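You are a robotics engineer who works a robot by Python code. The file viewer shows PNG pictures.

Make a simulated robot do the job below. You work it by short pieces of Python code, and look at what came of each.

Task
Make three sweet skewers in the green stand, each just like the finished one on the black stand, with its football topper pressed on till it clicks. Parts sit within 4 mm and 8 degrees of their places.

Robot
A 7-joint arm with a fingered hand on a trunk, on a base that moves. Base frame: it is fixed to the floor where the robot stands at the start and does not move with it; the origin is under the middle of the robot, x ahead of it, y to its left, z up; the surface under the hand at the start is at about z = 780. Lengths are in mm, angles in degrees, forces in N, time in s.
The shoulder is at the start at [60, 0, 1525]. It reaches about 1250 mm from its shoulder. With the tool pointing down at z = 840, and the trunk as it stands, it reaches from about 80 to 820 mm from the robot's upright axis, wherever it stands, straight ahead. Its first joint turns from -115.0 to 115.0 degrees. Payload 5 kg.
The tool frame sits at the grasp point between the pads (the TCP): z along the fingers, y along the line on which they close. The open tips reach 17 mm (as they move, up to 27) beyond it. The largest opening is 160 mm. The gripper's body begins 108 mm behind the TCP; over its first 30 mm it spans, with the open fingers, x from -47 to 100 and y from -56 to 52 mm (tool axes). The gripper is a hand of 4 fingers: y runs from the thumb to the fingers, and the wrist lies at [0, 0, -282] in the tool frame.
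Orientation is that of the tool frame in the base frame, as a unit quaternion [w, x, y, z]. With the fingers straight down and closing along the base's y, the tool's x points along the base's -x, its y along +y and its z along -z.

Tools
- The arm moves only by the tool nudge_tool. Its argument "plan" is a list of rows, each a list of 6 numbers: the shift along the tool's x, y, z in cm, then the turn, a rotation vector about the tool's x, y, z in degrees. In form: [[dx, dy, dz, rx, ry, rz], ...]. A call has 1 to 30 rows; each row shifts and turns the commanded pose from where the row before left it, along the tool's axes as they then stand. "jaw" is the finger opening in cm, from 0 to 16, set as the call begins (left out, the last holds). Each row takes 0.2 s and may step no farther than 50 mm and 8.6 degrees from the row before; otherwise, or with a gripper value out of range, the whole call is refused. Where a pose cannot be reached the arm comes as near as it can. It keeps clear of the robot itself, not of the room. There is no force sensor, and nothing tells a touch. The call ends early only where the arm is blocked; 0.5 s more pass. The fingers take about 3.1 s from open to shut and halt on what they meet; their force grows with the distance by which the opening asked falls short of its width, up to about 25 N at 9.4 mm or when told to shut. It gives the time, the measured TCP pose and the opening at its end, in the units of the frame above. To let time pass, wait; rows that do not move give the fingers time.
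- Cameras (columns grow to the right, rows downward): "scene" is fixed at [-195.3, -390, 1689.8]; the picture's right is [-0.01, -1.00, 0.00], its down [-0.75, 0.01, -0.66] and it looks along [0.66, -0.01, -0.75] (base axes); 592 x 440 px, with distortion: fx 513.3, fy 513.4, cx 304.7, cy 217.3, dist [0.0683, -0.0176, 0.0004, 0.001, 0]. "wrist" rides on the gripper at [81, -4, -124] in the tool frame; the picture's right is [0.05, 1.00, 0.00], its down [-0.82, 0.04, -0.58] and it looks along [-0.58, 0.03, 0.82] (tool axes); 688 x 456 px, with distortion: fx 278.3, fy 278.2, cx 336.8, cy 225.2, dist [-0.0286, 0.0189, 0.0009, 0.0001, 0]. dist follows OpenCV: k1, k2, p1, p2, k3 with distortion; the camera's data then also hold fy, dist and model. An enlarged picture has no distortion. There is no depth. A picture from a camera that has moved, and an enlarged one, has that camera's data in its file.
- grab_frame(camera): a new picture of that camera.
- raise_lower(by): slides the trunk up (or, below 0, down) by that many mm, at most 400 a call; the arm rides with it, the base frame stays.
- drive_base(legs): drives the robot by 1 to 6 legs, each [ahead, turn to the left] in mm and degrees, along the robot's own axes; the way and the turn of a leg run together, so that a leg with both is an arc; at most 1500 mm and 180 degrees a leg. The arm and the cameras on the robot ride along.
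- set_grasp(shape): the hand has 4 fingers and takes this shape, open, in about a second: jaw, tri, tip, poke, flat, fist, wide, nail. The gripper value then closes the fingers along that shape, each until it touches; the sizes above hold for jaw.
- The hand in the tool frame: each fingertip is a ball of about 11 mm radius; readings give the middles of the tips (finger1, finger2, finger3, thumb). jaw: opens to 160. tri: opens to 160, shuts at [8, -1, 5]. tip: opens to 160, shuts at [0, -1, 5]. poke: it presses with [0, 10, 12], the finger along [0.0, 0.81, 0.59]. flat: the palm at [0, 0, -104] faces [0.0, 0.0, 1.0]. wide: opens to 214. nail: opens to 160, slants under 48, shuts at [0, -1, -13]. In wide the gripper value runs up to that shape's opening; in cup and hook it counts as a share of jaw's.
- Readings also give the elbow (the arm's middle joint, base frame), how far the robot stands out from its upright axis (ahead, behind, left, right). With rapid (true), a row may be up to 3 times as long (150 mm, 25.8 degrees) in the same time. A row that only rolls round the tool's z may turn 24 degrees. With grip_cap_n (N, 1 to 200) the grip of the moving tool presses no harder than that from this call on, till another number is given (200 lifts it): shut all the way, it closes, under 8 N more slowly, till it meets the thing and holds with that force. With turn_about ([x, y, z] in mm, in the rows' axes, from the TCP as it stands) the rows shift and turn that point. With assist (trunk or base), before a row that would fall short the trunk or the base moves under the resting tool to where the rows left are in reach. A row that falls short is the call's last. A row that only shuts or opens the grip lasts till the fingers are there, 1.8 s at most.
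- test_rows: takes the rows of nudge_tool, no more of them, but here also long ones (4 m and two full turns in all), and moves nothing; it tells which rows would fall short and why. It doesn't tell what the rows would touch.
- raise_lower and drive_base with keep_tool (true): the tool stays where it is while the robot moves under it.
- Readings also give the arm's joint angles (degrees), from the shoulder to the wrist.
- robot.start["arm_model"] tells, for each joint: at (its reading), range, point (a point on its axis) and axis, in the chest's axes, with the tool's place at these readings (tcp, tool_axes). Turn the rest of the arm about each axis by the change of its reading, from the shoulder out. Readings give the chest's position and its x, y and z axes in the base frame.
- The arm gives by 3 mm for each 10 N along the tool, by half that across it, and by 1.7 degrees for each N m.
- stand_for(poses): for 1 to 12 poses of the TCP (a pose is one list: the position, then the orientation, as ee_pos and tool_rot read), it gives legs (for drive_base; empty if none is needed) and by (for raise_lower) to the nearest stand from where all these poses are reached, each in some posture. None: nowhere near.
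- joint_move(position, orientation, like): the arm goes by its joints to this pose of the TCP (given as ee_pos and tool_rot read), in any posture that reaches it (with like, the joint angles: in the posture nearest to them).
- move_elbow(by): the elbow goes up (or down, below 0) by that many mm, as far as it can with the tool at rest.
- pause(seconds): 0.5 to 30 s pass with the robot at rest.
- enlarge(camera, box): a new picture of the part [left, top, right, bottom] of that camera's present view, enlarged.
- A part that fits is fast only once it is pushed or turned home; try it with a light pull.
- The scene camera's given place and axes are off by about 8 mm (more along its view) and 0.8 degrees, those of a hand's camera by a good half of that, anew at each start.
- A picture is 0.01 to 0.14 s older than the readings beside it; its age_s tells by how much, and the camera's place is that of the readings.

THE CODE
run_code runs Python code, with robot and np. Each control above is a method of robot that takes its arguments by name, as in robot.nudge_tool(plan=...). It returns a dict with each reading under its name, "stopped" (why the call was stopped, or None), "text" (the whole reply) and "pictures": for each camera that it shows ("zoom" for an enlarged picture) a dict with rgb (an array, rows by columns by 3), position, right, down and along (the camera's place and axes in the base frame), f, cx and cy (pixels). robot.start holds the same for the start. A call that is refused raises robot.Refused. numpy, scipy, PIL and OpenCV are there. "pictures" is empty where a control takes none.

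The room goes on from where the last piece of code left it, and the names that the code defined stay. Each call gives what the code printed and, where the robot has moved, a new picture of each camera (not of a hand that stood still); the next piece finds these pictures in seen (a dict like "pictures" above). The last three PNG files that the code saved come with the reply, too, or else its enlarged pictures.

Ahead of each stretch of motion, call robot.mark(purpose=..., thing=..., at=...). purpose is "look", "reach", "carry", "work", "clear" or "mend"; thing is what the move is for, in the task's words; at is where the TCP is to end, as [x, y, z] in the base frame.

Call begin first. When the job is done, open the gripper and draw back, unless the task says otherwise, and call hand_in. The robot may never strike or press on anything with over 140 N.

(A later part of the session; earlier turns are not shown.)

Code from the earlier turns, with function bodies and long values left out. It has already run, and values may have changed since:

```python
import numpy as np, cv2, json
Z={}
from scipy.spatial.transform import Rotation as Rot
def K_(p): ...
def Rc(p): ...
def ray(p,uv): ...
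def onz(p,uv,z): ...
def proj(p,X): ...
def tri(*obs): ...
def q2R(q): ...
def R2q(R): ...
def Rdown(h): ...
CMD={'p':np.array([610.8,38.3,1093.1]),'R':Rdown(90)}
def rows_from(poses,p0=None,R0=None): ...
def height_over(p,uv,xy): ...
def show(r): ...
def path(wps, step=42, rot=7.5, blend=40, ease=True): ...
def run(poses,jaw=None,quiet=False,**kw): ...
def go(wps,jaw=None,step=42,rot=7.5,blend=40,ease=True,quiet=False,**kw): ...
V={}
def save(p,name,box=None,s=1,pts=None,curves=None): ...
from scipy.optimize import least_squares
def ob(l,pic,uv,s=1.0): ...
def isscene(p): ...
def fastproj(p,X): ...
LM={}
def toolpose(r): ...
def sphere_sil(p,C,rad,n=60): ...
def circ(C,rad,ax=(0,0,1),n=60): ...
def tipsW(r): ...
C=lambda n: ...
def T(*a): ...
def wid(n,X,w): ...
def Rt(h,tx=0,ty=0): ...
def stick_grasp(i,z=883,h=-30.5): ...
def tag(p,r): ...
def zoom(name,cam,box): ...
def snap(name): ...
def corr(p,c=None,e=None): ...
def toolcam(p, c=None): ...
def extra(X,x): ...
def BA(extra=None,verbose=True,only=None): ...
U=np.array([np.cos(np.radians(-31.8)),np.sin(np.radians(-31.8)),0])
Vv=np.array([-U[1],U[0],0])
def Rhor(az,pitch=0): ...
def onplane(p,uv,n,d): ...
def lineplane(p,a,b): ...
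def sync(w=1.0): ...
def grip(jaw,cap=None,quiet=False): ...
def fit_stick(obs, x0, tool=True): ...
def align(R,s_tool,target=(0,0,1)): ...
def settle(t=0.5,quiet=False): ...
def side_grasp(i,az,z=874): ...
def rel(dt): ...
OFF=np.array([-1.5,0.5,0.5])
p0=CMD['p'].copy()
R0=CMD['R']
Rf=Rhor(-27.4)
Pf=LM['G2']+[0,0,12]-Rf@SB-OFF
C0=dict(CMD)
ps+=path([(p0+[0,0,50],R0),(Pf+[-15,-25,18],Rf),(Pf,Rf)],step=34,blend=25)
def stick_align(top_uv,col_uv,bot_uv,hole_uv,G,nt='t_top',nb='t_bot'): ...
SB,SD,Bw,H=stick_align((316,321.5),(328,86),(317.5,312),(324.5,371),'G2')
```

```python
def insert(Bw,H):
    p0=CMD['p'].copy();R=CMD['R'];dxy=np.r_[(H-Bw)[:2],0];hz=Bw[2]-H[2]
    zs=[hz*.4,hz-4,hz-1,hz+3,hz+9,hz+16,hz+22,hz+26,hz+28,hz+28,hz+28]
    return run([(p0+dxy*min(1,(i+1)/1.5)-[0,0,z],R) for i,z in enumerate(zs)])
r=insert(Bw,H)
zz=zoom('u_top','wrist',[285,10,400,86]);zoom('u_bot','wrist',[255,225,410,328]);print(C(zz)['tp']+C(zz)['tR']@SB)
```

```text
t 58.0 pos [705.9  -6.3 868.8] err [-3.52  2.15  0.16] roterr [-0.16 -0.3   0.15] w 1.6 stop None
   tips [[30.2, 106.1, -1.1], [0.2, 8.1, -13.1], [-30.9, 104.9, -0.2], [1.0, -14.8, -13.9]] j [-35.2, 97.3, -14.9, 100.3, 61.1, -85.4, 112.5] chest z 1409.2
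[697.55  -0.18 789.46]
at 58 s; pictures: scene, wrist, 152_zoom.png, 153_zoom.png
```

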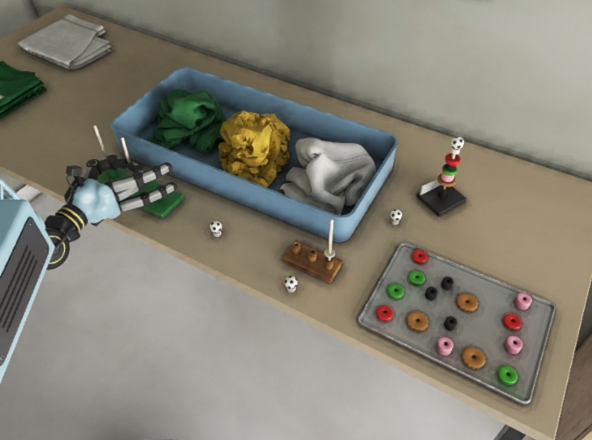

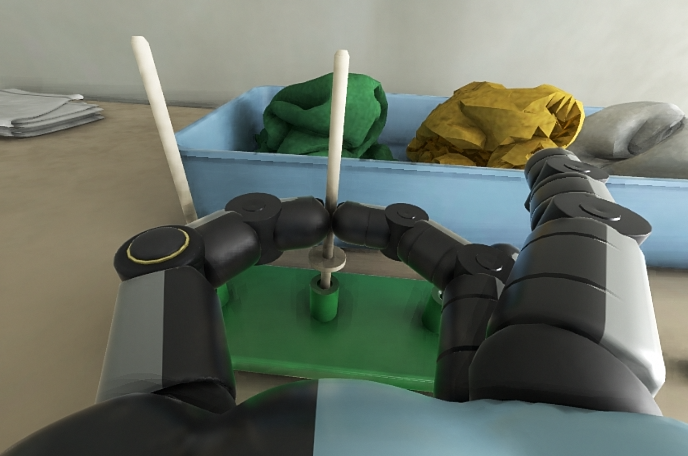

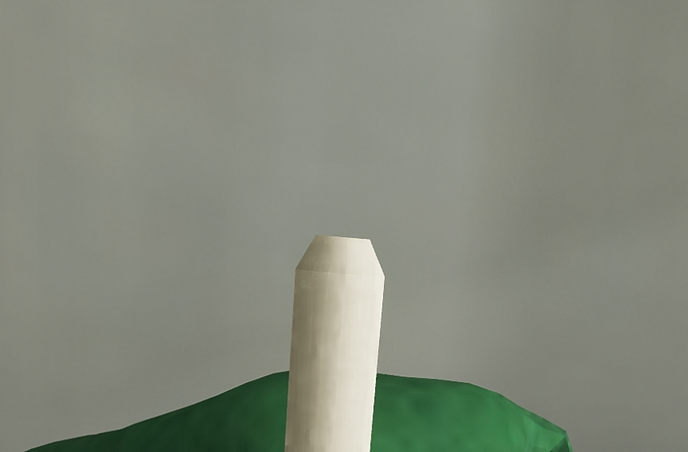

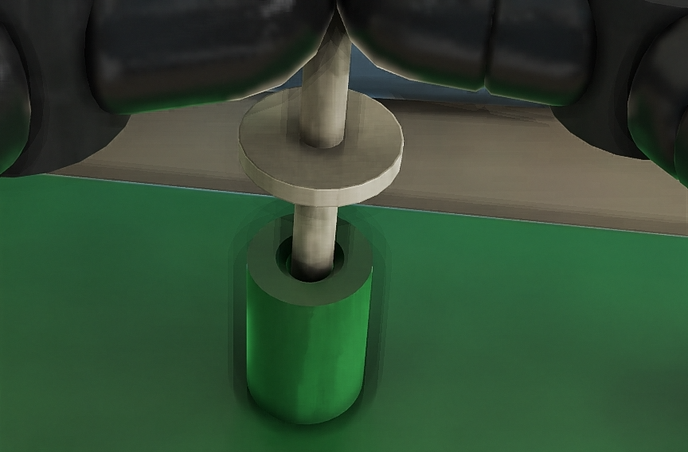

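```python
p0=CMD['p'].copy();R0=CMD['R']
robot.mark(purpose='clear',thing='second stick',at=(p0-R0[:,2]*50+[0,0,18]).tolist())
r=grip(20)
P,R=side_grasp(3,-50,877);P=P-np.array([2,0,-0.5])
robot.mark(purpose='reach',thing='third stick',at=P.tolist())
ps=path([(p0-R0[:,2]*50+[0,0,18],R0),(P-R[:,2]*60+[0,0,10],R),(P-R[:,2]*15,R)],step=42,blend=25)
r=run(ps+[ps[-1]]*2)
snap('v');zoom('v_top','wrist',[285,30,400,106]);zoom('v_col','wrist',[260,215,430,400]);
print(proj(C('v_top'),LM['T3']),proj(C('v_col'),LM['C3']));p,R_=toolpose(r);print(R_.T@(LM['C3']-p),R_.T@(LM['T3']-p))
```

```text
t 59.6 pos [706.4  -6.7 868.8] err [-3.02  1.75  0.16] roterr [-0.16 -0.3   0.15] w 20.3 stop None
   tips [[30.2, 124.5, -15.6], [0.3, 20.6, -12.2], [-30.1, 123.7, -14.3], [0.5, -23.3, -13.5]] j [-35.2, 97.4, -14.9, 100.3, 61.1, -85.3, 112.5] chest z 1409.2
t 63.5 pos [ 448.1 -454.3  879.8] err [-0.15 -2.44  2.3 ] roterr [-0.18 -0.19  0.24] w 20.1 stop None
   tips [[30.2, 124.5, -15.6], [0.3, 20.6, -12.2], [-30.3, 123.7, -15.0], [0.5, -23.3, -13.5]] j [-0.7, 110.8, -29.6, 110.5, 51.7, -92.4, 140.5] chest z 1410.1
[279.67 278.65] [294.76  94.56]
[-38.74  -4.48   6.77] [63.95 -4.49  7.49]
at 64 s; pictures: scene, wrist, 158_zoom.png, 159_zoom.png
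```

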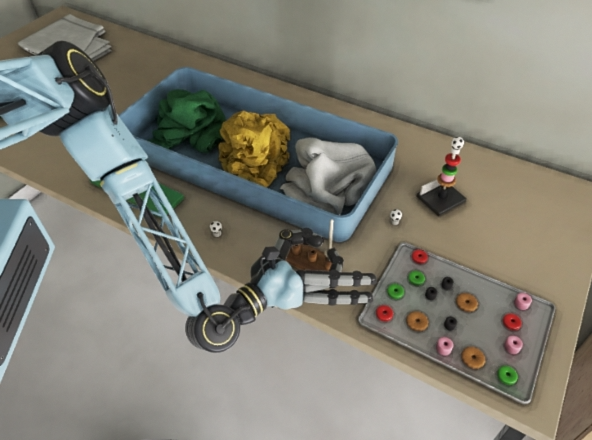

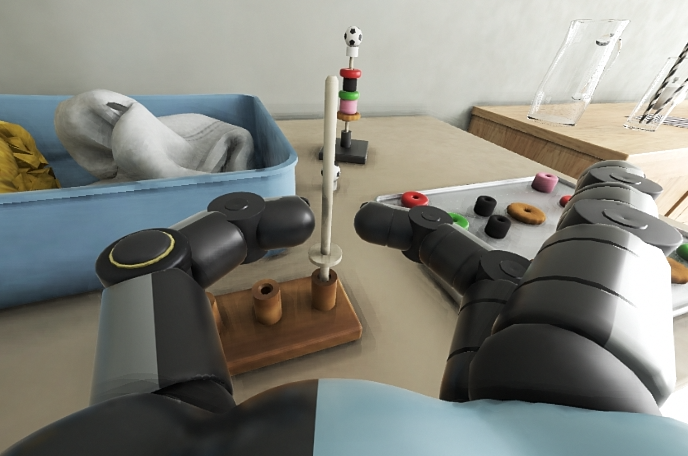

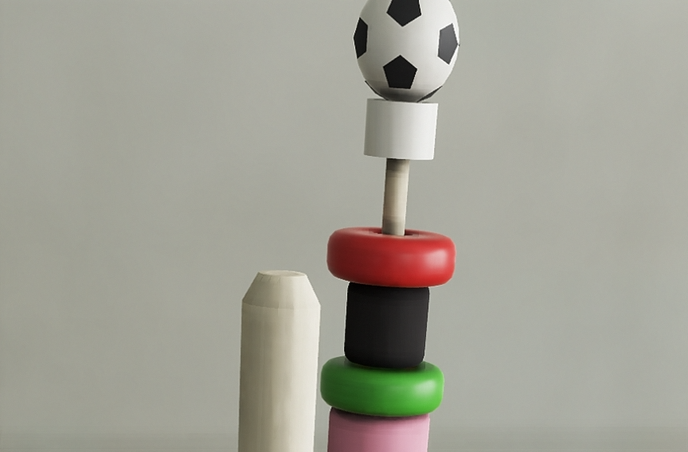

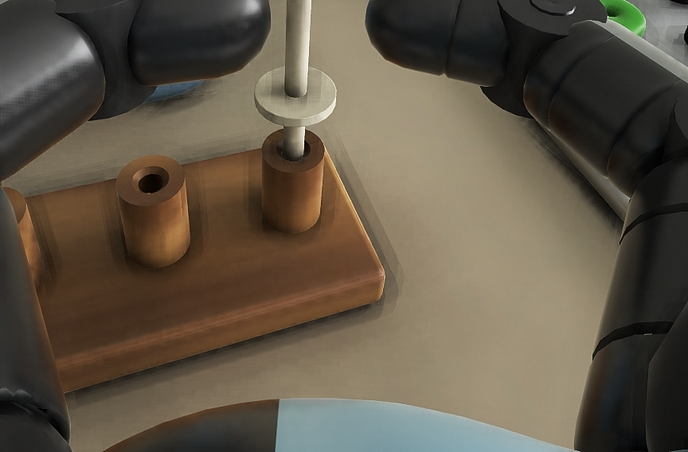

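```python
R=CMD['R'];P=rel([0,-2.9,16.8])
r=run([(rel([0,-1.5,7]),R),(rel([0,-2.9,14]),R),(P,R),(P,R),(P,R)])
p,R_=toolpose(r);c=R_.T@(LM['C3']-p);print(c,R_.T@(LM['T3']-p))
if abs(c[1]+1.4)<2 and -12<c[2]<-7:
    r=grip(0,4)
    robot.mark(purpose='carry',thing='third stick',at=[670,-68,874])
    r=run([(P+[0,0,5],R),(P+[0,0,12],R),(P+[0,0,16],R)])
```

```text
t 64.7 pos [ 461.1 -463.1  878.7] err [-0.17 -0.23  1.2 ] roterr [-0.21 -0.26  0.42] w 20.1 stop None
   tips [[30.2, 124.5, -15.6], [0.3, 20.6, -12.2], [-30.3, 123.7, -15.0], [0.5, -23.3, -13.5]] j [-0.3, 110.2, -30.5, 109.3, 50.7, -91.0, 139.5] chest z 1410.1
[-37.56  -0.24  -8.39] [65.13 -0.31 -7.54]
t 66.4 pos [ 461.2 -463.2  878.7] err [-0.07 -0.33  1.2 ] roterr [-0.21 -0.26  0.42] w 0.0 stop None
   tips [[29.5, 113.6, -5.9], [-0.4, 8.3, -12.2], [-30.0, 113.2, -5.9], [0.5, -14.8, -13.4]] j [-0.3, 110.2, -30.5, 109.3, 50.7, -91.0, 139.5] chest z 1410.1
t 67.3 pos [ 463.1 -464.7  894.6] err [ 1.83 -1.83  1.1 ] roterr [-0.18 -0.19  0.39] w 0.0 stop None
   tips [[30.7, 105.9, -1.3], [-0.4, 8.3, -12.2], [-30.5, 105.0, -1.3], [0.5, -14.8, -13.4]] j [-0.5, 108.9, -31.0, 111.1, 50.0, -91.1, 140.2] chest z 1410.1
at 67 s; pictures: scene, wrist
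```

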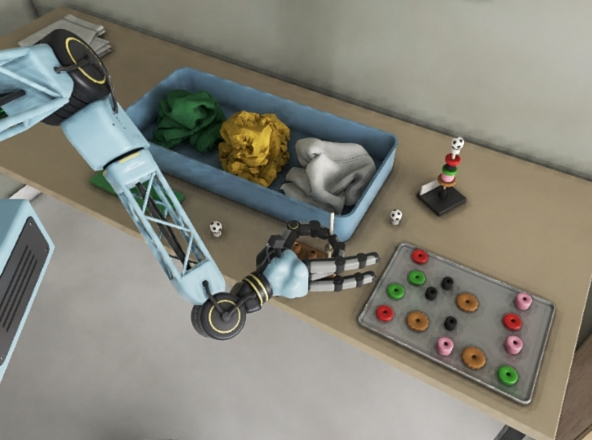

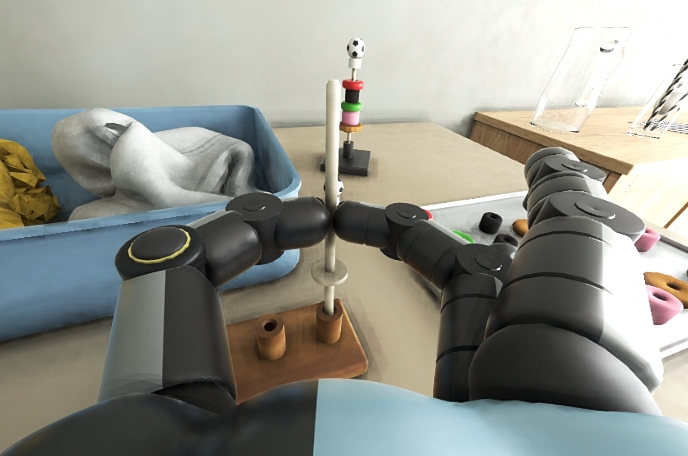

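```python
OFF=np.array([-1.5,2,1.0])
SB=np.array([-85,-1.2,-8.5])
p0=CMD['p'].copy();R0=CMD['R'];Rf=Rhor(-27.3);Pf=LM['G3']+[0,0,12]-Rf@SB-OFF
robot.mark(purpose='carry',thing='third stick',at=(Pf-[0,0,38]).tolist())
ps=[(p0+[0,0,8],R0),(p0+[0,0,18],R0)];C0=dict(CMD);CMD['p']=ps[-1][0]
ps+=path([(p0+[0,0,48],R0),(Pf+[-15,-25,15],Rf),(Pf,Rf)],step=34,blend=25);CMD.update(C0)
r=run(ps+[ps[-1]]*3)
zoom('t_top','wrist',[285,30,400,106]);zoom('t_bot','wrist',[255,245,410,348]);
```

```text
t 71.6 pos [668.6 -69.  914.3] err [-0.67  1.97 -1.07] roterr [-0.06 -0.24  0.47] w 0.0 stop None
   tips [[30.7, 105.9, -1.3], [-0.4, 8.3, -12.2], [-30.5, 105.0, -1.3], [-0.2, -14.3, -14.3]] j [-29.8, 94.4, -15.1, 110.9, 55.0, -91.9, 119.3] chest z 1411.9
at 72 s; pictures: scene, wrist, 166_zoom.png, 167_zoom.png
```

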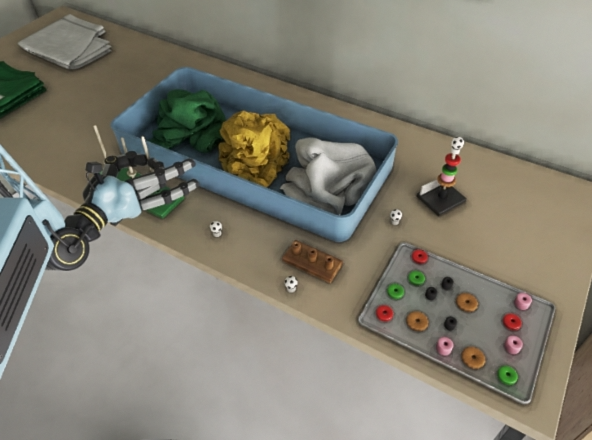

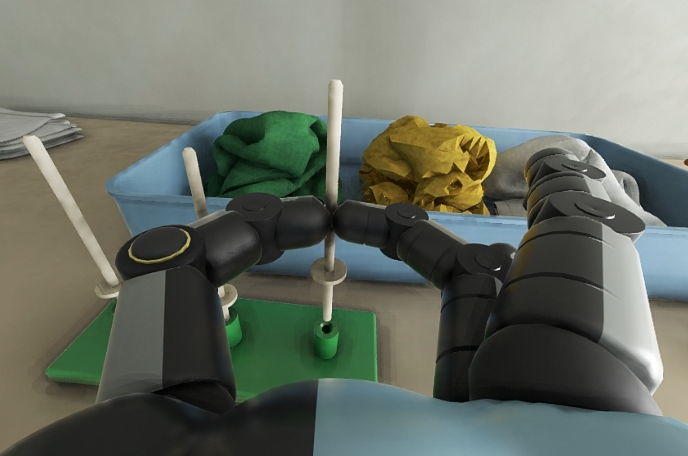

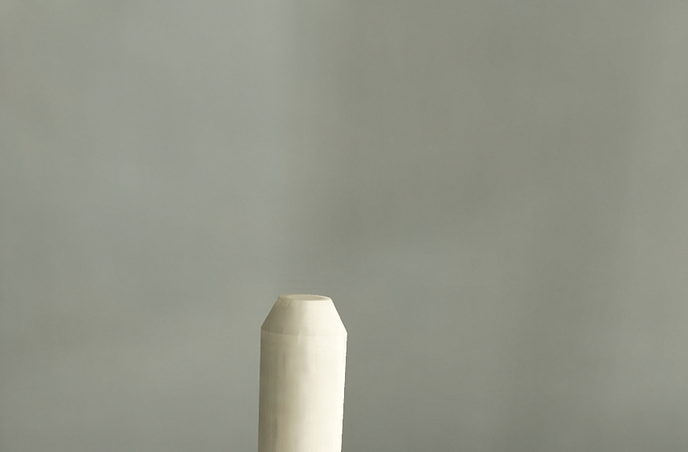

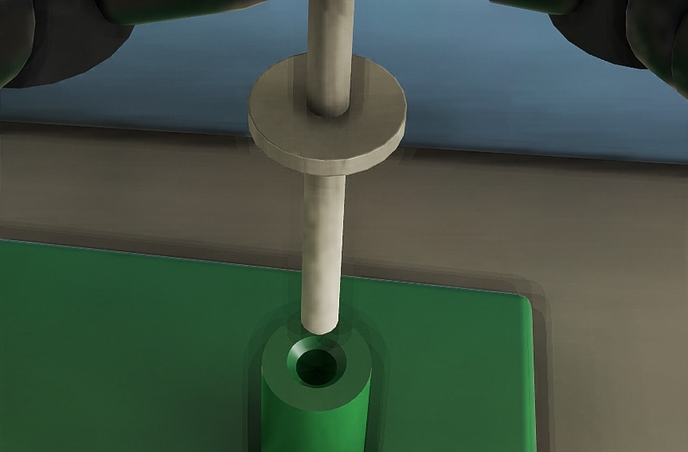

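```python
SB,SD,Bw,H=stick_align((304,297.5),(327.5,103.5),(319.5,326),(316.5,361),'G3')
# this view also shows the two seated sticks
zoom('w_12','wrist',[10,120,260,330]);
if np.linalg.norm((H-Bw)[:2])<4:
    H=H+[0.7,0,1.5]
    r=insert(Bw,H)
    zoom('u_top','wrist',[285,30,400,106]);zz=zoom('u_bot','wrist',[255,225,410,328]);print(C(zz)['tp']+C(zz)['tR']@SB)
    save(Z['u_top'],'v2');save(Z['u_bot'],'v3')
```

```text
in hand [-85.41  -1.34  -9.17] [99.97 -0.88  2.41] [-0.01 -0.    0.09  0.   -0.07 -0.   -0.  ]
bottom [661.33 -64.   828.77] dir [ 2.15 -0.15 99.98] hole by ray [661.5  -63.87 819.37] map [660.76 -64.01 819.37]
t 74.0 pos [668.5 -69.9 879.5] err [-1.64  0.95  0.02] roterr [-0.08 -0.31  0.48] w 0.0 stop None
   tips [[30.7, 105.9, -1.3], [-0.4, 8.3, -12.2], [-30.5, 105.0, -1.3], [-0.2, -14.3, -14.3]] j [-29.0, 97.9, -14.4, 106.4, 55.3, -92.0, 118.2] chest z 1411.9
[661.54 -64.82 794.08]
at 74 s; pictures: scene, wrist, v1.png, v2.png, v3.png
```

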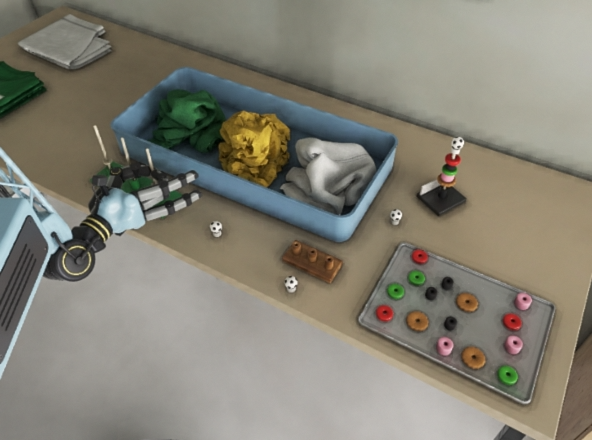

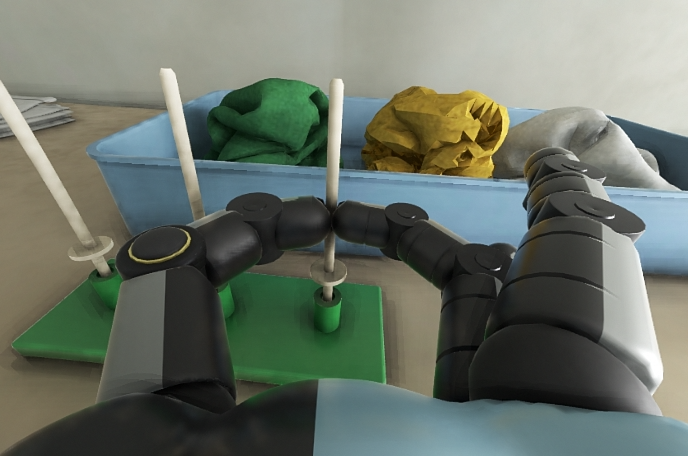

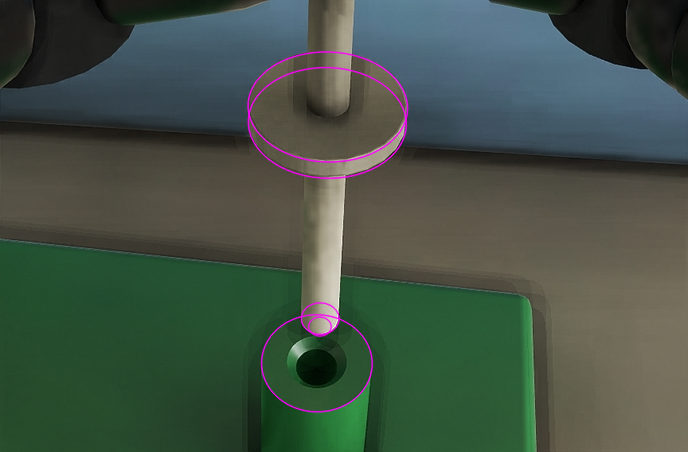

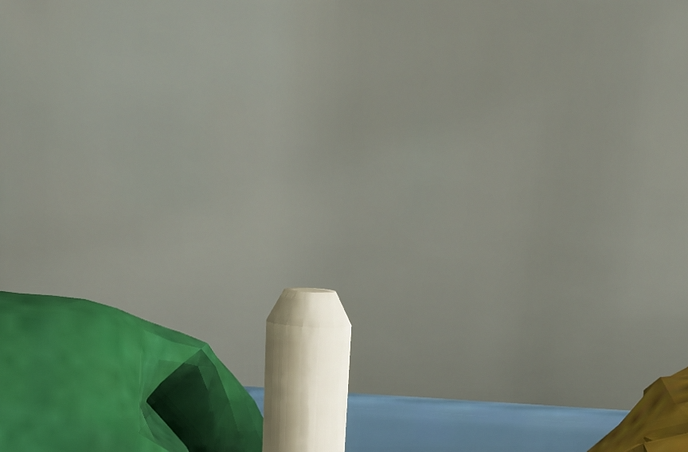

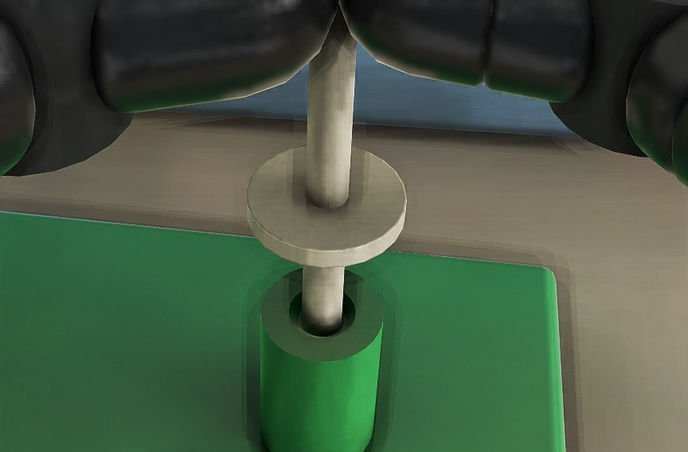

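```python
cs=[T('tray',(54,226),'c_tray',(138,50),'a_tray',(255,24)),T('tray',(458,420),'c_tray',(184,400),'b_tray',(160,427)),T('tray',(526,184),'c_tray',(520,402),'b_tray',(508,432),'a_tray',(175,441))]
for X,e in cs: print(X,X@U,X@Vv,e)
X=onz(C('tray'),(160,35),np.mean([c[0][2] for c in cs]));print(X,X@U,X@Vv)
for n,uvs in [('tray',[(60,205),(150,42),(175,36),(515,173),(525,200),(468,408),(445,420),(62,238)])]:
    for uv in uvs: X=onz(C(n),uv,793);print(uv,X@U,X@Vv)
SWN=['bis1','bis2','bis3','pink1','pink2','pink3','green1','green2','green3','black1','black2','black3','red1','red2','red3']
for k in SWN: print(k,LM[k],round(LM[k]@U,1),round(LM[k]@Vv,1))
tc=toolcam(V['b'])
for nm,uv in [('th distal',(253,200)),('th knuckle',(165,243)),('f distal',(424,207)),('f mid',(487,258))]: print(nm,onplane(tc,uv,[1,0,0],12))
tc=toolcam(V['a'])
for nm,uv in [('th distal',(236,201)),('th knuckle',(147,245)),('f distal',(435,207)),('f mid',(497,263))]: print(nm,onplane(tc,uv,[1,0,0],12))
```

```text
[ 326.17 -512.27  785.94] 547.152283517076 -263.502450355138 [2.36, 0.42, 2.0]
[ 164.1  -787.34  790.91] 554.3610812528786 -582.6783136214395 [0.72, 0.87, 0.72]
[ 360.93 -904.34  788.08] 783.297695245301 -578.3995825474996 [0.16, 0.88, 0.89, 1.59]
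[ 520.15 -626.35  788.31] 772.1288087231819 -258.2295525047008
(60, 205) 565.3436752268342 -260.83740750168823
(150, 42) 756.308673708132 -254.7360301140711
(175, 36) 774.180690082792 -271.08485949270647
(515, 173) 785.3853842217771 -567.1956456817279
(525, 200) 763.5105196864711 -580.3793676853348
(468, 408) 566.3907836285377 -586.5237877702692
(445, 420) 549.0957642970756 -574.7651271024114
(62, 238) 539.3751086422408 -275.5603965024058
bis1 [ 367.34 -731.92  792.31] 697.9 -428.5
bis2 [ 325.26 -625.03  792.31] 605.8 -359.8
bis3 [ 248.52 -716.57  792.11] 588.8 -478.0
pink1 [ 365.19 -840.67  806.08] 753.4 -522.0
pink2 [ 270.81 -793.65  806.06] 648.4 -531.8
pink3 [ 268.61 -665.04  806.15] 578.7 -423.7
green1 [ 426.63 -640.44  793.94] 700.1 -319.5
green2 [ 394.42 -591.79  794.03] 647.1 -295.1
green3 [ 213.32 -768.42  793.8 ] 586.2 -540.7
black1 [ 409.66 -698.61  805.23] 716.3 -377.9
black2 [ 384.95 -662.72  803.32] 676.4 -360.4
black3 [ 317.29 -686.4   803.75] 631.4 -416.2
red1 [ 482.52 -656.93  793.66] 756.3 -304.1
red2 [ 342.87 -562.97  794.01] 588.1 -297.8
red3 [ 322.43 -808.73  794.01] 700.2 -517.4
th distal [ 12.   -39.66 -14.21]
th knuckle [ 12.   -64.38 -48.53]
f distal [ 12.   43.3 -13.5]
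f mid [ 12.    58.68 -49.72]
th distal [ 12.   -47.3  -15.81]
th knuckle [ 12.   -70.25 -50.09]
f distal [ 12.    48.93 -13.01]
f mid [ 12.    61.37 -52.38]
at 74 s; pictures: none, as the robot has not moved
```

```python
DIM={'bis':(21,10),'pin':(14,22),'gre':(17,12),'bla':(11,18),'red':(17,12)}
FLOOR=783.
POS={k:LM[k][:2].copy() for k in SWN}
def hand_spheres(w):
    S=[]
    def chain(pts):
        for a,b in zip(pts[:-1],pts[1:]):
            for t in np.linspace(0,1,5): S.append(np.array(a)*(1-t)+np.array(b)*t)
    chain([(0,w/2+10.5,6,11),(0,w/2+27,-13,13),(0,w/2+41,-50,14)])
    chain([(0,-w/2-13,4,13),(0,-w/2-24,-15,15),(0,-w/2-47,-49,18)])
    n=len(S)
    for x in (-30,30): chain([(x,124,-15,11),(x,108,-35,13),(x,80,-65,14)])
    return np.array(S),n
def clearance(k,h,left,extra=11,z=800.5):
    r,hh=DIM[k[:3]];S,n=hand_spheres(2*r+extra);R=Rdown(h);W=np.r_[POS[k],z]+S[:,:3]@R.T
    c=np.full(len(S),99.)
    for o in left:
        if o==k: continue
        ro,ho=DIM[o[:3]];dr=np.linalg.norm(W[:,:2]-POS[o],axis=1)-ro;dz=W[:,2]-(FLOOR+ho)
        c=np.minimum(c,np.hypot(np.maximum(dr,0),np.maximum(dz,0))+np.minimum(np.maximum(dr,dz),0)-S[:,3])
    u=W@U;v=W@Vv
    ins=np.minimum(np.minimum(u-543,783-u),np.minimum(-254-v,v+586))
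    dr=np.maximum(np.abs(ins-5)-5,0);c=np.minimum(c,np.hypot(dr,np.maximum(W[:,2]-792,0))-S[:,3])
    return c[:n].min(),c[n:].min()
left=list(SWN);hs=np.arange(88,250,10)
print(' '*7,' '.join('%7d'%h for h in hs))
for k in SWN:
    print('%7s'%k,' '.join('%3d/%3d'%clearance(k,h,left) for h in hs));left.remove(k)
```

```text
88      98     108     118     128     138     148     158     168     178     188     198     208     218     228     238     248
   bis1   3/  9   9/  9  12/ 11   5/  9   0/  0  -1/  0   0/  4   5/  0  13/  1  10/ 11   2/  5  -4/  0 -10/  2 -12/  1 -10/  0  -4/  6   2/  3
   bis2  -5/ 17  -1/ 14   4/ 15   6/ 26   3/ 36   2/ 44   0/ 49   2/ 44   3/ 37   6/ 27   7/ 15   0/ 12  -4/ 11  -5/ 11  -2/ 12  -1/ 11  -4/ 11
   bis3  -6/ 12   0/ 14  -3/ 26  -6/ 39  -8/ 49  -8/ 56  -8/ 61  -8/ 57  -8/ 50  -6/ 40  -3/ 27   0/ 15   4/ 16   0/ 19  -7/ 14 -13/ 17 -14/ 14
  pink1  -7/  7  -8/ 17  -8/ 27  -8/ 16  -8/ 10  -7/  2  -7/  6  -7/  7  -8/  2  -8/  9  -8/ 12  -8/ 15  -7/ 25  -3/ 36   1/ 43   7/ 48   3/ 43
  pink2   2/  3   5/  0   9/  0   8/  8   3/ 12  -1/ 15  -5/ 18  -8/ 15  -8/ 17  -6/ 18  -2/ 14   2/ 20   4/ 33   2/ 43   1/ 50   0/ 55   1/ 51
  pink3   0/ 12  -4/ 20  -7/ 34  -8/ 47  -8/ 57  -8/ 64  -8/ 68  -8/ 64  -8/ 57  -8/ 47  -7/ 35  -4/ 20   0/ 12   4/ 10   9/  9  13/ 10   7/  9
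 green1   0/ 24   1/ 14  -2/ 12  -5/  9  -5/  9  -3/ 12  -4/  9  -6/  9  -6/ 18  -4/  9  -5/  3  -9/  6 -12/  6 -10/  3  -5/ 10   0/ 27  -3/ 21
 green2  -7/ 43  -4/ 31  -1/ 17   2/ 18   0/ 21  -3/ 15  -4/ 19  -4/ 15  -1/ 12   1/ 12  -3/ 14  -6/ 12  -8/  6  -8/  3  -8/  8  -8/  4  -8/  3
 green3  -6/ 12  -3/ 15  -2/ 28  -5/ 41  -7/ 51  -8/ 58  -8/ 63  -8/ 59  -7/ 51  -5/ 42  -2/ 49  -1/ 52  -3/ 40  -5/ 50  -7/ 57  -7/ 62  -7/ 57
 black1   3/ 12  -2/ 11  -7/ 11  -9/ 17  -9/ 10  -8/ 13  -4/ 20   1/ 16   7/ 19  12/ 18  17/ 16  19/ 21  18/ 11  19/  9  21/ 11  17/  9  12/  9
 black2  42/ 12  40/  9  38/ 11  38/ 11  40/  9  39/ 12  33/ 12  26/ 12  19/ 12  13/ 12   9/ 14   8/ 20   9/ 31  12/ 26  18/ 15  24/ 15  31/ 22
 black3  47/  9  41/  9  36/ 12  33/ 12  30/ 18  28/ 25  27/ 31  28/ 26  30/ 18  32/ 12  36/ 12  41/ 16  47/ 12  53/ 13  60/ 24  56/ 24  52/ 10
   red1  -8/ 36  -8/ 24  -8/ 13  -7/ 12  -5/ 20  -3/ 12  -3/ 14  -3/ 20  -4/ 24  -6/ 38  -8/ 57  -8/ 63  -8/ 47  -6/ 28  -6/ 14  -6/ 12  -6/ 22
   red2  -5/ 41  -2/ 50  -1/ 51  -3/ 40  -6/ 50  -7/ 57  -7/ 62  -7/ 57  -6/ 50  -4/ 40  -1/ 27  -4/ 15  -7/ 12  -8/ 20  -8/ 13  -8/ 12  -8/ 24
   red3  12/ 53  16/ 39  21/ 29  25/ 23  22/ 20  20/ 19  20/ 21  20/ 13  22/ 12  25/ 19  21/ 12  16/ 13  13/ 22  10/ 32   9/ 40   8/ 45   9/ 40
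at 74 s; pictures: none, as the robot has not moved
```

```python
from scipy.ndimage import map_coordinates, gaussian_filter
SH={'bis':[20.6,10,4],'pin':[14,22,3],'gre':[17,12,5],'bla':[11,18,2],'red':[17,12,5]}
def model_pts(sh):
    r,h,c=sh;t=np.linspace(0,np.pi/2,7);pr=[(r-c+c*np.cos(a),s*(h/2-c+c*np.sin(a))) for s in(1,-1) for a in t]
    a=np.linspace(0,2*np.pi,72,endpoint=False)
    return np.concatenate([np.c_[q*np.cos(a),q*np.sin(a),np.full(72,z)] for q,z in pr])
def score(rgb,kind):
    f=gaussian_filter(rgb.astype(float),(0.8,0.8,0));R_,G_,B_=f[...,0],f[...,1],f[...,2];S=R_+G_+B_+25
    if kind=='red': return (R_-np.maximum(G_,B_))/S/0.22
    if kind=='gre': return (G_-np.maximum(R_,B_))/S/0.16
    if kind=='pin': return (R_*0.6+B_*0.4-G_)/S/0.075
    if kind=='bis': return ((R_-B_)/S-0.07)/0.17
    if kind=='bla': return (105-f.mean(2))/55
def pproj(c,X):
    Y=(X-c['position'])@np.array([c['right'],c['down'],c['along']]).T
    return np.c_[c['f']*Y[:,0]/Y[:,2]+c['cx'],c['f']*Y[:,1]/Y[:,2]+c['cy']]
def posed(M,x):
    return M@Rot.from_rotvec(np.radians([x[3],x[4],0])).as_matrix().T+x[:3]
def outline(c,P,N=90):
    uv=pproj(c,P);h=cv2.convexHull(uv.astype(np.float32))[:,0].astype(float);h=np.r_[h,h[:1]]
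    L=np.r_[0,np.cumsum(np.linalg.norm(np.diff(h,axis=0),axis=1))];s=np.linspace(0,L[-1],N,endpoint=False)
    q=np.c_[np.interp(s,L,h[:,0]),np.interp(s,L,h[:,1])];t=np.roll(q,-1,0)-np.roll(q,1,0);n=np.c_[t[:,1],-t[:,0]];n/=np.linalg.norm(n,axis=1)[:,None]
    if ((q-q.mean(0))*n).sum()<0: n=-n
    return q,n
def edges(c,sc,P,Lmm,keep=None):
    q,n=outline(c,P);k=c['f']/((P.mean(0)-c['position'])@c['along']);L=max(4,Lmm*k);t=np.arange(-L-3,L+3.01,0.5);out=[]
    H,W=sc.shape
    for a,b in zip(q,n):
        pts=a+t[:,None]*b
        if pts[:,0].min()<0 or pts[:,1].min()<0 or pts[:,0].max()>W-1 or pts[:,1].max()>H-1: continue
        if keep is not None and not keep(a,b): continue
        v=np.clip(map_coordinates(sc,[pts[:,1],pts[:,0]],order=1),-.2,1.4);g=v[:-6]-v[6:];i=int(np.argmax(g))
        if g[i]<0.35: continue
        lo,hi=max(0,i-3),min(len(g),i+4);w=np.maximum(g[lo:hi]-0.5*g[i],0);ti=(t[3:-3][lo:hi]*w).sum()/w.sum()
        out.append((a+ti*b,b))
    return out,k
def fit_sweet(kind,cams,x0,sig,Ls=(4,2.5,1.5),keep=None,free_shape=False,Rb=None):
    sh=np.array(SH[kind],float);scs=[score(c['rgb'],kind) for c in cams];x0=np.array(x0,float);x=x0.copy();sig=np.array(sig,float)
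    for L in Ls:
        P=posed(model_pts(sh),x);E=[edges(c,s,P,L,keep) for c,s in zip(cams,scs)]
        def res(y):
            P=posed(model_pts(y[5:8] if free_shape else sh),y);r=[]
            for c,(e,k) in zip(cams,E):
                if not e: continue
                q=np.array([a for a,b in e]);n=np.array([b for a,b in e])
                r.append(((pproj(c,P)@n.T).max(0)-(q*n).sum(1))/k/0.35)
            r.append((y[:5]-x0)/sig)
            if free_shape: r.append((y[5:8]-SH[kind])/1.5)
            return np.concatenate(r)
        s=least_squares(res,np.r_[x,sh] if free_shape else x,loss='cauchy',f_scale=1.0,diff_step=None,x_scale=1.0)
        x=s.x[:5]
        if free_shape: sh=s.x[5:8]
    return x,sh,[len(e) for e,k in E],float(np.median(np.abs(s.fun))*0.35),E
cams=[C(n) for n in ['tray','b_tray','c_tray','q_tray']]
FIT={}
for k in SWN:
    kind=k[:3];x,sh,ne,md,E=fit_sweet(kind,cams,[*LM[k][:2],FLOOR+SH[kind][1]/2,0,0],[5,5,3,.01,.01],free_shape=True)
    FIT[k]=x;print(k,x[:3],'floor',round(x[2]-sh[1]/2,1),sh,ne,round(md,2),x[:2]-LM[k][:2])
for i,c in enumerate(cams[1:]):
    save(c,'v%d'%(i+1),s=1.5,curves=[np.r_[(q:=outline(c,posed(model_pts(SH[k[:3]]),FIT[k]))[0]),q[:1]] for k in SWN])
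```

```text
bis1 [ 367.81 -732.45  788.74] floor 785.2 [20.97  7.14  3.  ] [90, 90, 90, 90] 0.25 [ 0.48 -0.53]
bis2 [ 325.28 -625.18  788.84] floor 784.7 [20.99  8.32  3.97] [90, 90, 90, 47] 0.26 [ 0.02 -0.15]
bis3 [ 248.31 -716.11  789.14] floor 785.5 [21.15  7.3   3.67] [90, 90, 81, 0] 0.31 [-0.2   0.46]
pink1 [ 365.31 -841.78  795.  ] floor 784.6 [13.72 20.87  1.43] [80, 90, 90, 90] 0.28 [ 0.13 -1.11]
pink2 [ 270.88 -793.63  796.48] floor 785.2 [13.56 22.6   2.53] [75, 90, 90, 25] 0.2 [0.07 0.02]
pink3 [ 268.16 -665.72  796.27] floor 785.5 [13.74 21.52  0.74] [88, 90, 90, 0] 0.22 [-0.45 -0.68]
green1 [ 426.59 -640.21  789.82] floor 784.8 [16.7  10.06  3.63] [90, 90, 89, 75] 0.21 [-0.03  0.22]
green2 [ 394.25 -591.82  789.56] floor 784.0 [16.74 11.07  4.53] [90, 88, 52, 84] 0.22 [-0.17 -0.03]
green3 [ 213.54 -768.89  788.68] floor 784.9 [17.08  7.62  3.88] [90, 87, 72, 0] 0.26 [ 0.21 -0.47]
black1 [ 410.37 -700.13  793.84] floor 784.3 [10.83 19.08  1.14] [87, 89, 74, 84] 0.22 [ 0.71 -1.52]
black2 [ 385.8  -662.3   794.08] floor 783.8 [10.76 20.48  2.46] [90, 90, 90, 60] 0.16 [0.85 0.42]
black3 [ 317.22 -686.82  794.06] floor 784.8 [10.63 18.55  0.91] [90, 90, 90, 61] 0.17 [-0.07 -0.42]
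red1 [ 482.89 -656.61  789.45] floor 784.5 [16.8   9.9   3.22] [90, 51, 90, 90] 0.19 [0.36 0.32]
red2 [ 342.81 -562.98  789.42] floor 783.8 [16.8  11.23  4.84] [90, 90, 85, 34] 0.39 [-0.06 -0.01]
red3 [ 322.31 -809.54  789.36] floor 784.6 [16.66  9.44  3.07] [90, 90, 86, 83] 0.3 [-0.12 -0.82]
at 74 s; pictures: v1.png, v2.png, v3.png
```

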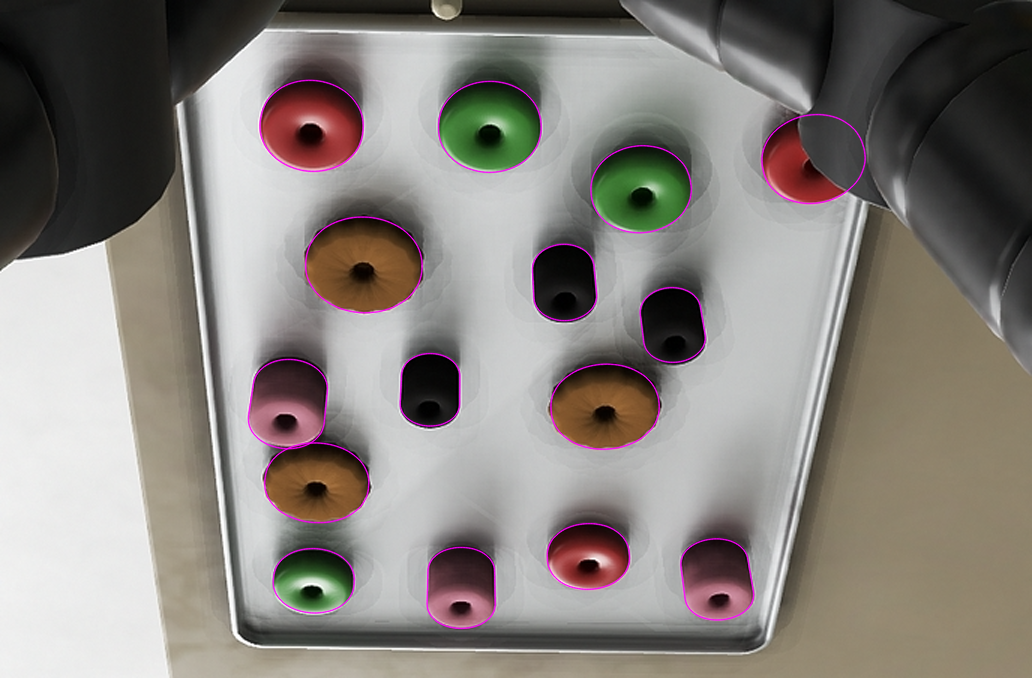

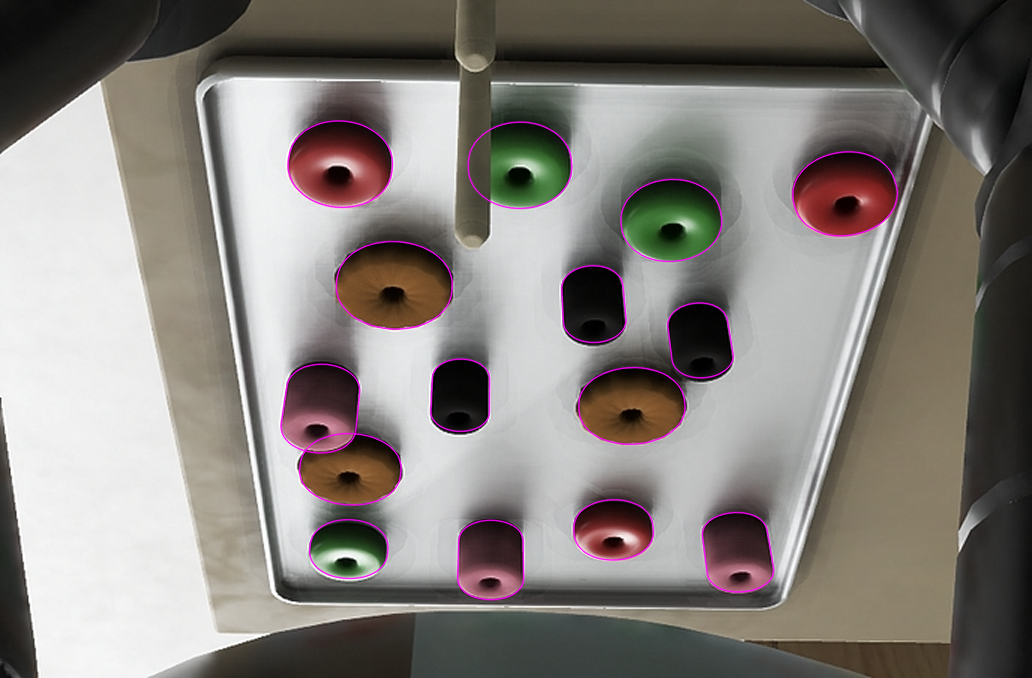

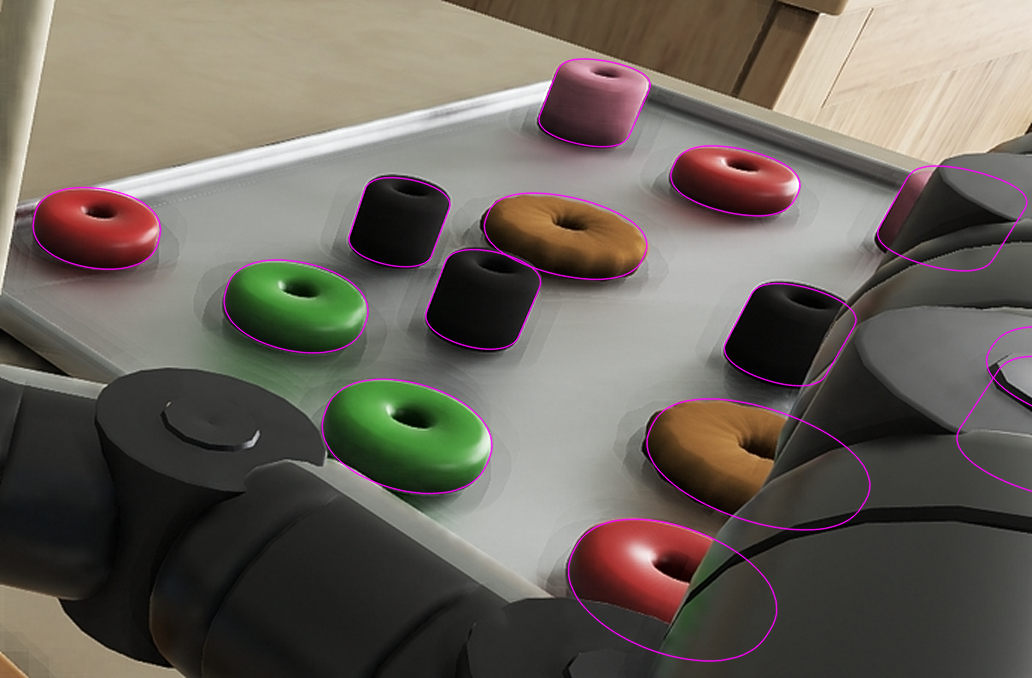

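```python
FLOOR=784.
POS={k:FIT[k][:2].copy() for k in SWN}
# outer top edge of the rim, from several views
E_={'near':[('c_tray',(150,38)),('c_tray',(560,44)),('d_top',(40,150)),('d_top',(560,142)),('tray',(62,198)),('tray',(145,47))],
    'left':[('b_tray',(118,75)),('b_tray',(153,410)),('c_tray',(132,70)),('c_tray',(179,390))],
    'far':[('b_tray',(180,433)),('b_tray',(490,436)),('c_tray',(200,404)),('c_tray',(500,407)),('tray',(527,200)),('tray',(468,410))],
    'right':[('b_tray',(578,150)),('b_tray',(519,415)),('c_tray',(618,90)),('c_tray',(526,390)),('tray',(180,34)),('tray',(510,171)),('q_tray',(30,133)),('q_tray',(360,55))]}
for k,l in E_.items():
    for z in (788,791): print(k,z,[(round(X@U,1),round(X@Vv,1)) for X in [onz(C(n),uv,z) for n,uv in l]])
save(Z['d_top'],'v1',box=[0,120,344,320],s=3);save(Z['q_tray'],'v2',box=[0,30,460,260],s=2.4);
```

```text
near 788 [(np.float64(553.4), np.float64(-253.6)), (np.float64(743.9), np.float64(-247.7)), (np.float64(556.7), np.float64(-252.1)), (np.float64(726.2), np.float64(-248.3)), (np.float64(575.0), np.float64(-258.3)), (np.float64(752.8), np.float64(-252.2))]
near 791 [(np.float64(554.1), np.float64(-250.8)), (np.float64(742.7), np.float64(-244.9)), (np.float64(557.4), np.float64(-248.6)), (np.float64(724.8), np.float64(-244.8)), (np.float64(573.2), np.float64(-258.9)), (np.float64(750.4), np.float64(-252.8))]
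left 788 [(np.float64(543.7), np.float64(-295.6)), (np.float64(550.4), np.float64(-567.7)), (np.float64(543.4), np.float64(-274.6)), (np.float64(550.0), np.float64(-575.6))]
left 791 [(np.float64(544.3), np.float64(-293.3)), (np.float64(551.0), np.float64(-563.4)), (np.float64(544.2), np.float64(-271.6)), (np.float64(550.8), np.float64(-569.6))]
far 788 [(np.float64(567.2), np.float64(-591.8)), (np.float64(772.1), np.float64(-585.0)), (np.float64(563.5), np.float64(-594.0)), (np.float64(771.5), np.float64(-587.9)), (np.float64(768.4), np.float64(-582.6)), (np.float64(567.9), np.float64(-587.8))]
far 791 [(np.float64(567.7), np.float64(-587.3)), (np.float64(771.1), np.float64(-580.6)), (np.float64(564.2), np.float64(-587.8)), (np.float64(770.0), np.float64(-581.7)), (np.float64(766.0), np.float64(-582.1)), (np.float64(566.1), np.float64(-587.3))]
right 788 [(np.float64(781.1), np.float64(-333.2)), (np.float64(787.6), np.float64(-561.3)), (np.float64(778.3), np.float64(-276.2)), (np.float64(785.4), np.float64(-563.9)), (np.float64(782.8), np.float64(-273.1)), (np.float64(789.4), np.float64(-563.9)), (np.float64(778.7), np.float64(-304.7)), (np.float64(785.9), np.float64(-544.4))]
right 791 [(np.float64(779.9), np.float64(-330.6)), (np.float64(786.4), np.float64(-557.1)), (np.float64(776.7), np.float64(-273.2)), (np.float64(783.7), np.float64(-557.9)), (np.float64(780.3), np.float64(-273.7)), (np.float64(786.9), np.float64(-563.5)), (np.float64(773.6), np.float64(-299.7)), (np.float64(780.8), np.float64(-535.1))]
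at 74 s; pictures: v1.png, v2.png
```

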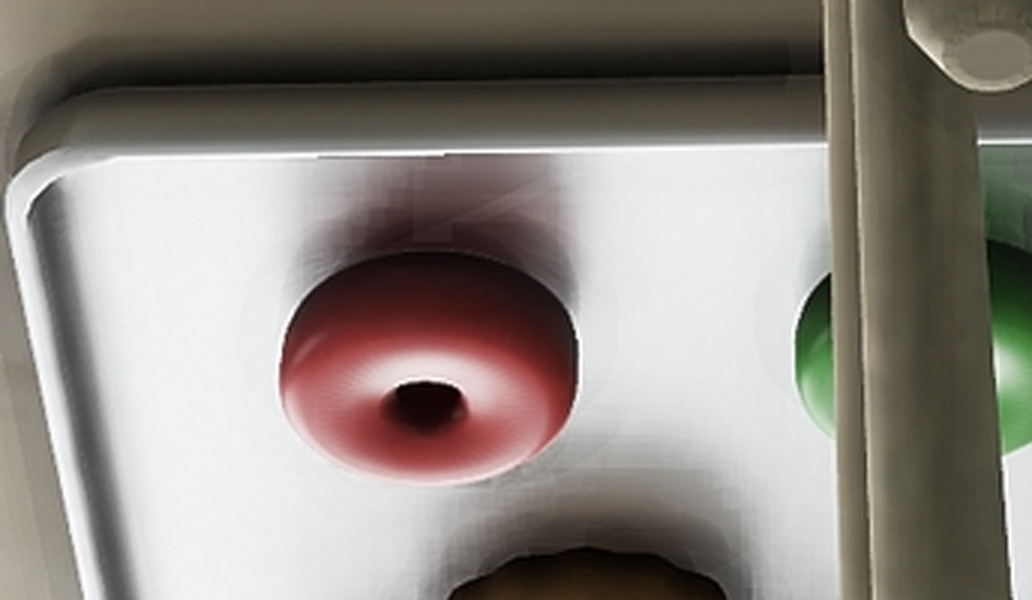

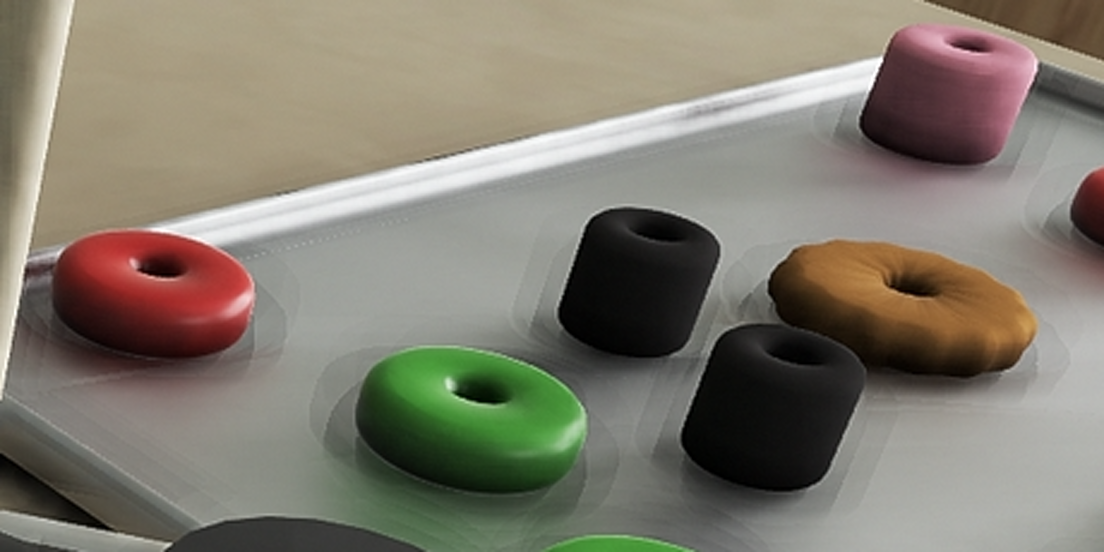

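```python
def clearance(k,h,left,extra=9,z=801.,tilt=0,dy=0):
    r,hh=DIM[k[:3]];S,n=hand_spheres(2*r+extra);R=Rt(h,tilt);W=np.r_[POS[k],z]+(S[:,:3]+[0,dy,0])@R.T
    c=np.full(len(S),99.)
    for o in left:
        if o==k: continue
        ro,ho=DIM[o[:3]];cr=SH[o[:3]][2];dr=np.linalg.norm(W[:,:2]-POS[o],axis=1)-(ro-cr);dz=W[:,2]-(FLOOR+ho-cr)
        c=np.minimum(c,np.hypot(np.maximum(dr,0),np.maximum(dz,0))+np.minimum(np.maximum(dr,dz),0)-cr-S[:,3])
    u=W@U;v=W@Vv
    ins=np.minimum(np.minimum(u-(544+0.024*(-290-v)),(779+0.026*(-275-v))-u),np.minimum((-258+0.028*(u-575))-v,v-(-587.5+0.027*(u-566))))
    c=np.minimum(c,np.hypot(ins-3,np.maximum(W[:,2]-788.5,0))-3-S[:,3])
    return c[:n].min(),c[n:].min()
hs=np.arange(48,260,10)
for layer in range(5):
    left=SWN[3*layer:]
    print(' '*7,' '.join('%6d'%h for h in hs))
    for k in left[:3]: print('%7s'%k,' '.join('%3d/%2d'%tuple(np.round(clearance(k,h,left))) for h in hs))
```

```text
48     58     68     78     88     98    108    118    128    138    148    158    168    178    188    198    208    218    228    238    248    258
   bis1  -8/ 9  -2/12   4/ 9   3/11   5/10  11/10  14/12   7/11   2/-1   0/-1   2/ 6   7/-1  14/ 1   9/11   2/ 6  -4/-1 -10/ 4 -12/ 2  -9/-1  -4/ 8   3/ 4   4/ 1
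   bis2   0/18   2/22  -1/19  -4/15  -4/22  -1/18   5/18  10/29   8/40   4/48   2/53   4/50   7/42   9/33   9/21   2/14  -2/11  -3/11   0/13   0/11  -2/11  -4/15
   bis3  -6/13 -12/11 -14/11 -13/15  -7/14   1/18  -2/31  -5/45  -7/55  -7/62  -7/68  -7/64  -7/58  -6/48  -3/36   1/22   5/17   0/20  -7/19 -13/18 -15/16 -13/14
            48     58     68     78     88     98    108    118    128    138    148    158    168    178    188    198    208    218    228    238    248    258
  pink1   9/16   9/ 7   9/14   4/12   0/ 7  -4/18  -6/29  -7/18  -7/10  -7/ 3  -7/ 7  -7/ 7  -7/ 3  -7/10  -7/14  -5/18  -1/29   3/40   8/48  10/53  10/50   6/43
  pink2   5/ 4   4/ 4   5/ 3   6/-1   8/ 4  11/ 0  14/-1   9/ 8   4/15   0/20  -4/25  -6/22  -6/18  -4/25   0/20   4/21   9/34   8/44   6/52   6/58   6/54   7/47
  pink3   8/ 9  13/11  11/ 9   6/11   2/14  -2/23  -5/38  -6/51  -7/61  -7/68  -7/73  -7/70  -7/64  -7/55  -5/43  -3/28   1/16   5/12  10/ 9  14/11   9/ 3   4/-1
            48     58     68     78     88     98    108    118    128    138    148    158    168    178    188    198    208    218    228    238    248    258
 green1  -7/44  -1/50  -1/46  -1/39   1/29   4/18   0/14  -3/10  -3/ 9  -1/14  -2/ 9  -4/10  -4/20  -2/10  -5/ 3 -10/ 7 -12/ 7 -10/ 3  -6/10   1/28  -1/26  -2/15
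 green2  -6/63  -6/68  -6/65  -5/58  -4/49  -1/37  -2/23  -4/21  -5/24  -3/19  -2/22  -2/19   1/15   5/14   1/18  -2/14  -5/ 7  -7/ 3  -7/ 9  -7/ 4  -7/ 3  -7/ 8
 green3  -3/ 3  -4/ 4  -4/17  -3/22  -1/14   1/20  -2/34  -5/47  -6/57  -7/65  -7/70  -7/67  -7/60  -5/51  -3/49   0/59   2/49   0/50  -1/58  -1/63  -1/60   0/53
            48     58     68     78     88     98    108    118    128    138    148    158    168    178    188    198    208    218    228    238    248    258
 black1  23/14  19/14  15/14   9/14   4/14  -2/14  -7/14  -9/20  -9/13  -7/16  -2/20   4/16   9/20  15/18  19/16  23/22  22/13  22/ 9  23/13  18/10  13/ 9   7/14
 black2  20/17  18/21  13/18   7/14   2/14  -3/10  -7/12 -10/13 -10/10  -7/14  -3/14   2/14   7/14  13/14  12/16  11/22  11/33  15/29  20/18  19/18  15/25   9/17
 black3  20/19  26/ 9  33/ 9  39/14  45/ 9  45/ 9  40/15  36/15  33/22  31/30  31/35  28/32  22/24  17/17  14/14  12/21  13/15  16/15  20/25  26/26  31/12  38/ 9
            48     58     68     78     88     98    108    118    128    138    148    158    168    178    188    198    208    218    228    238    248    258
   red1   1/54   2/60   2/57  -3/50  -7/40  -7/28  -6/16  -4/15  -2/24   0/14   1/17   0/22  -1/26  -3/40  -5/59  -7/68  -7/52  -5/33   0/18   0/14   0/25  -2/15
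   red2  -5/62  -6/67  -5/64  -5/57  -3/48   0/51   3/58   1/46  -1/52  -3/60  -3/65  -3/61  -2/55   0/45   2/33  -2/19  -4/14  -6/22  -7/17  -7/14  -7/26  -6/44
   red3  13/25  12/41  12/61  14/71  16/54  19/41  23/31  28/24  30/21  28/20  28/22  28/17  29/14  31/22  25/15  21/15  17/25  14/35  13/43  12/49  12/46  14/38
at 74 s; pictures: none, as the robot has not moved
```

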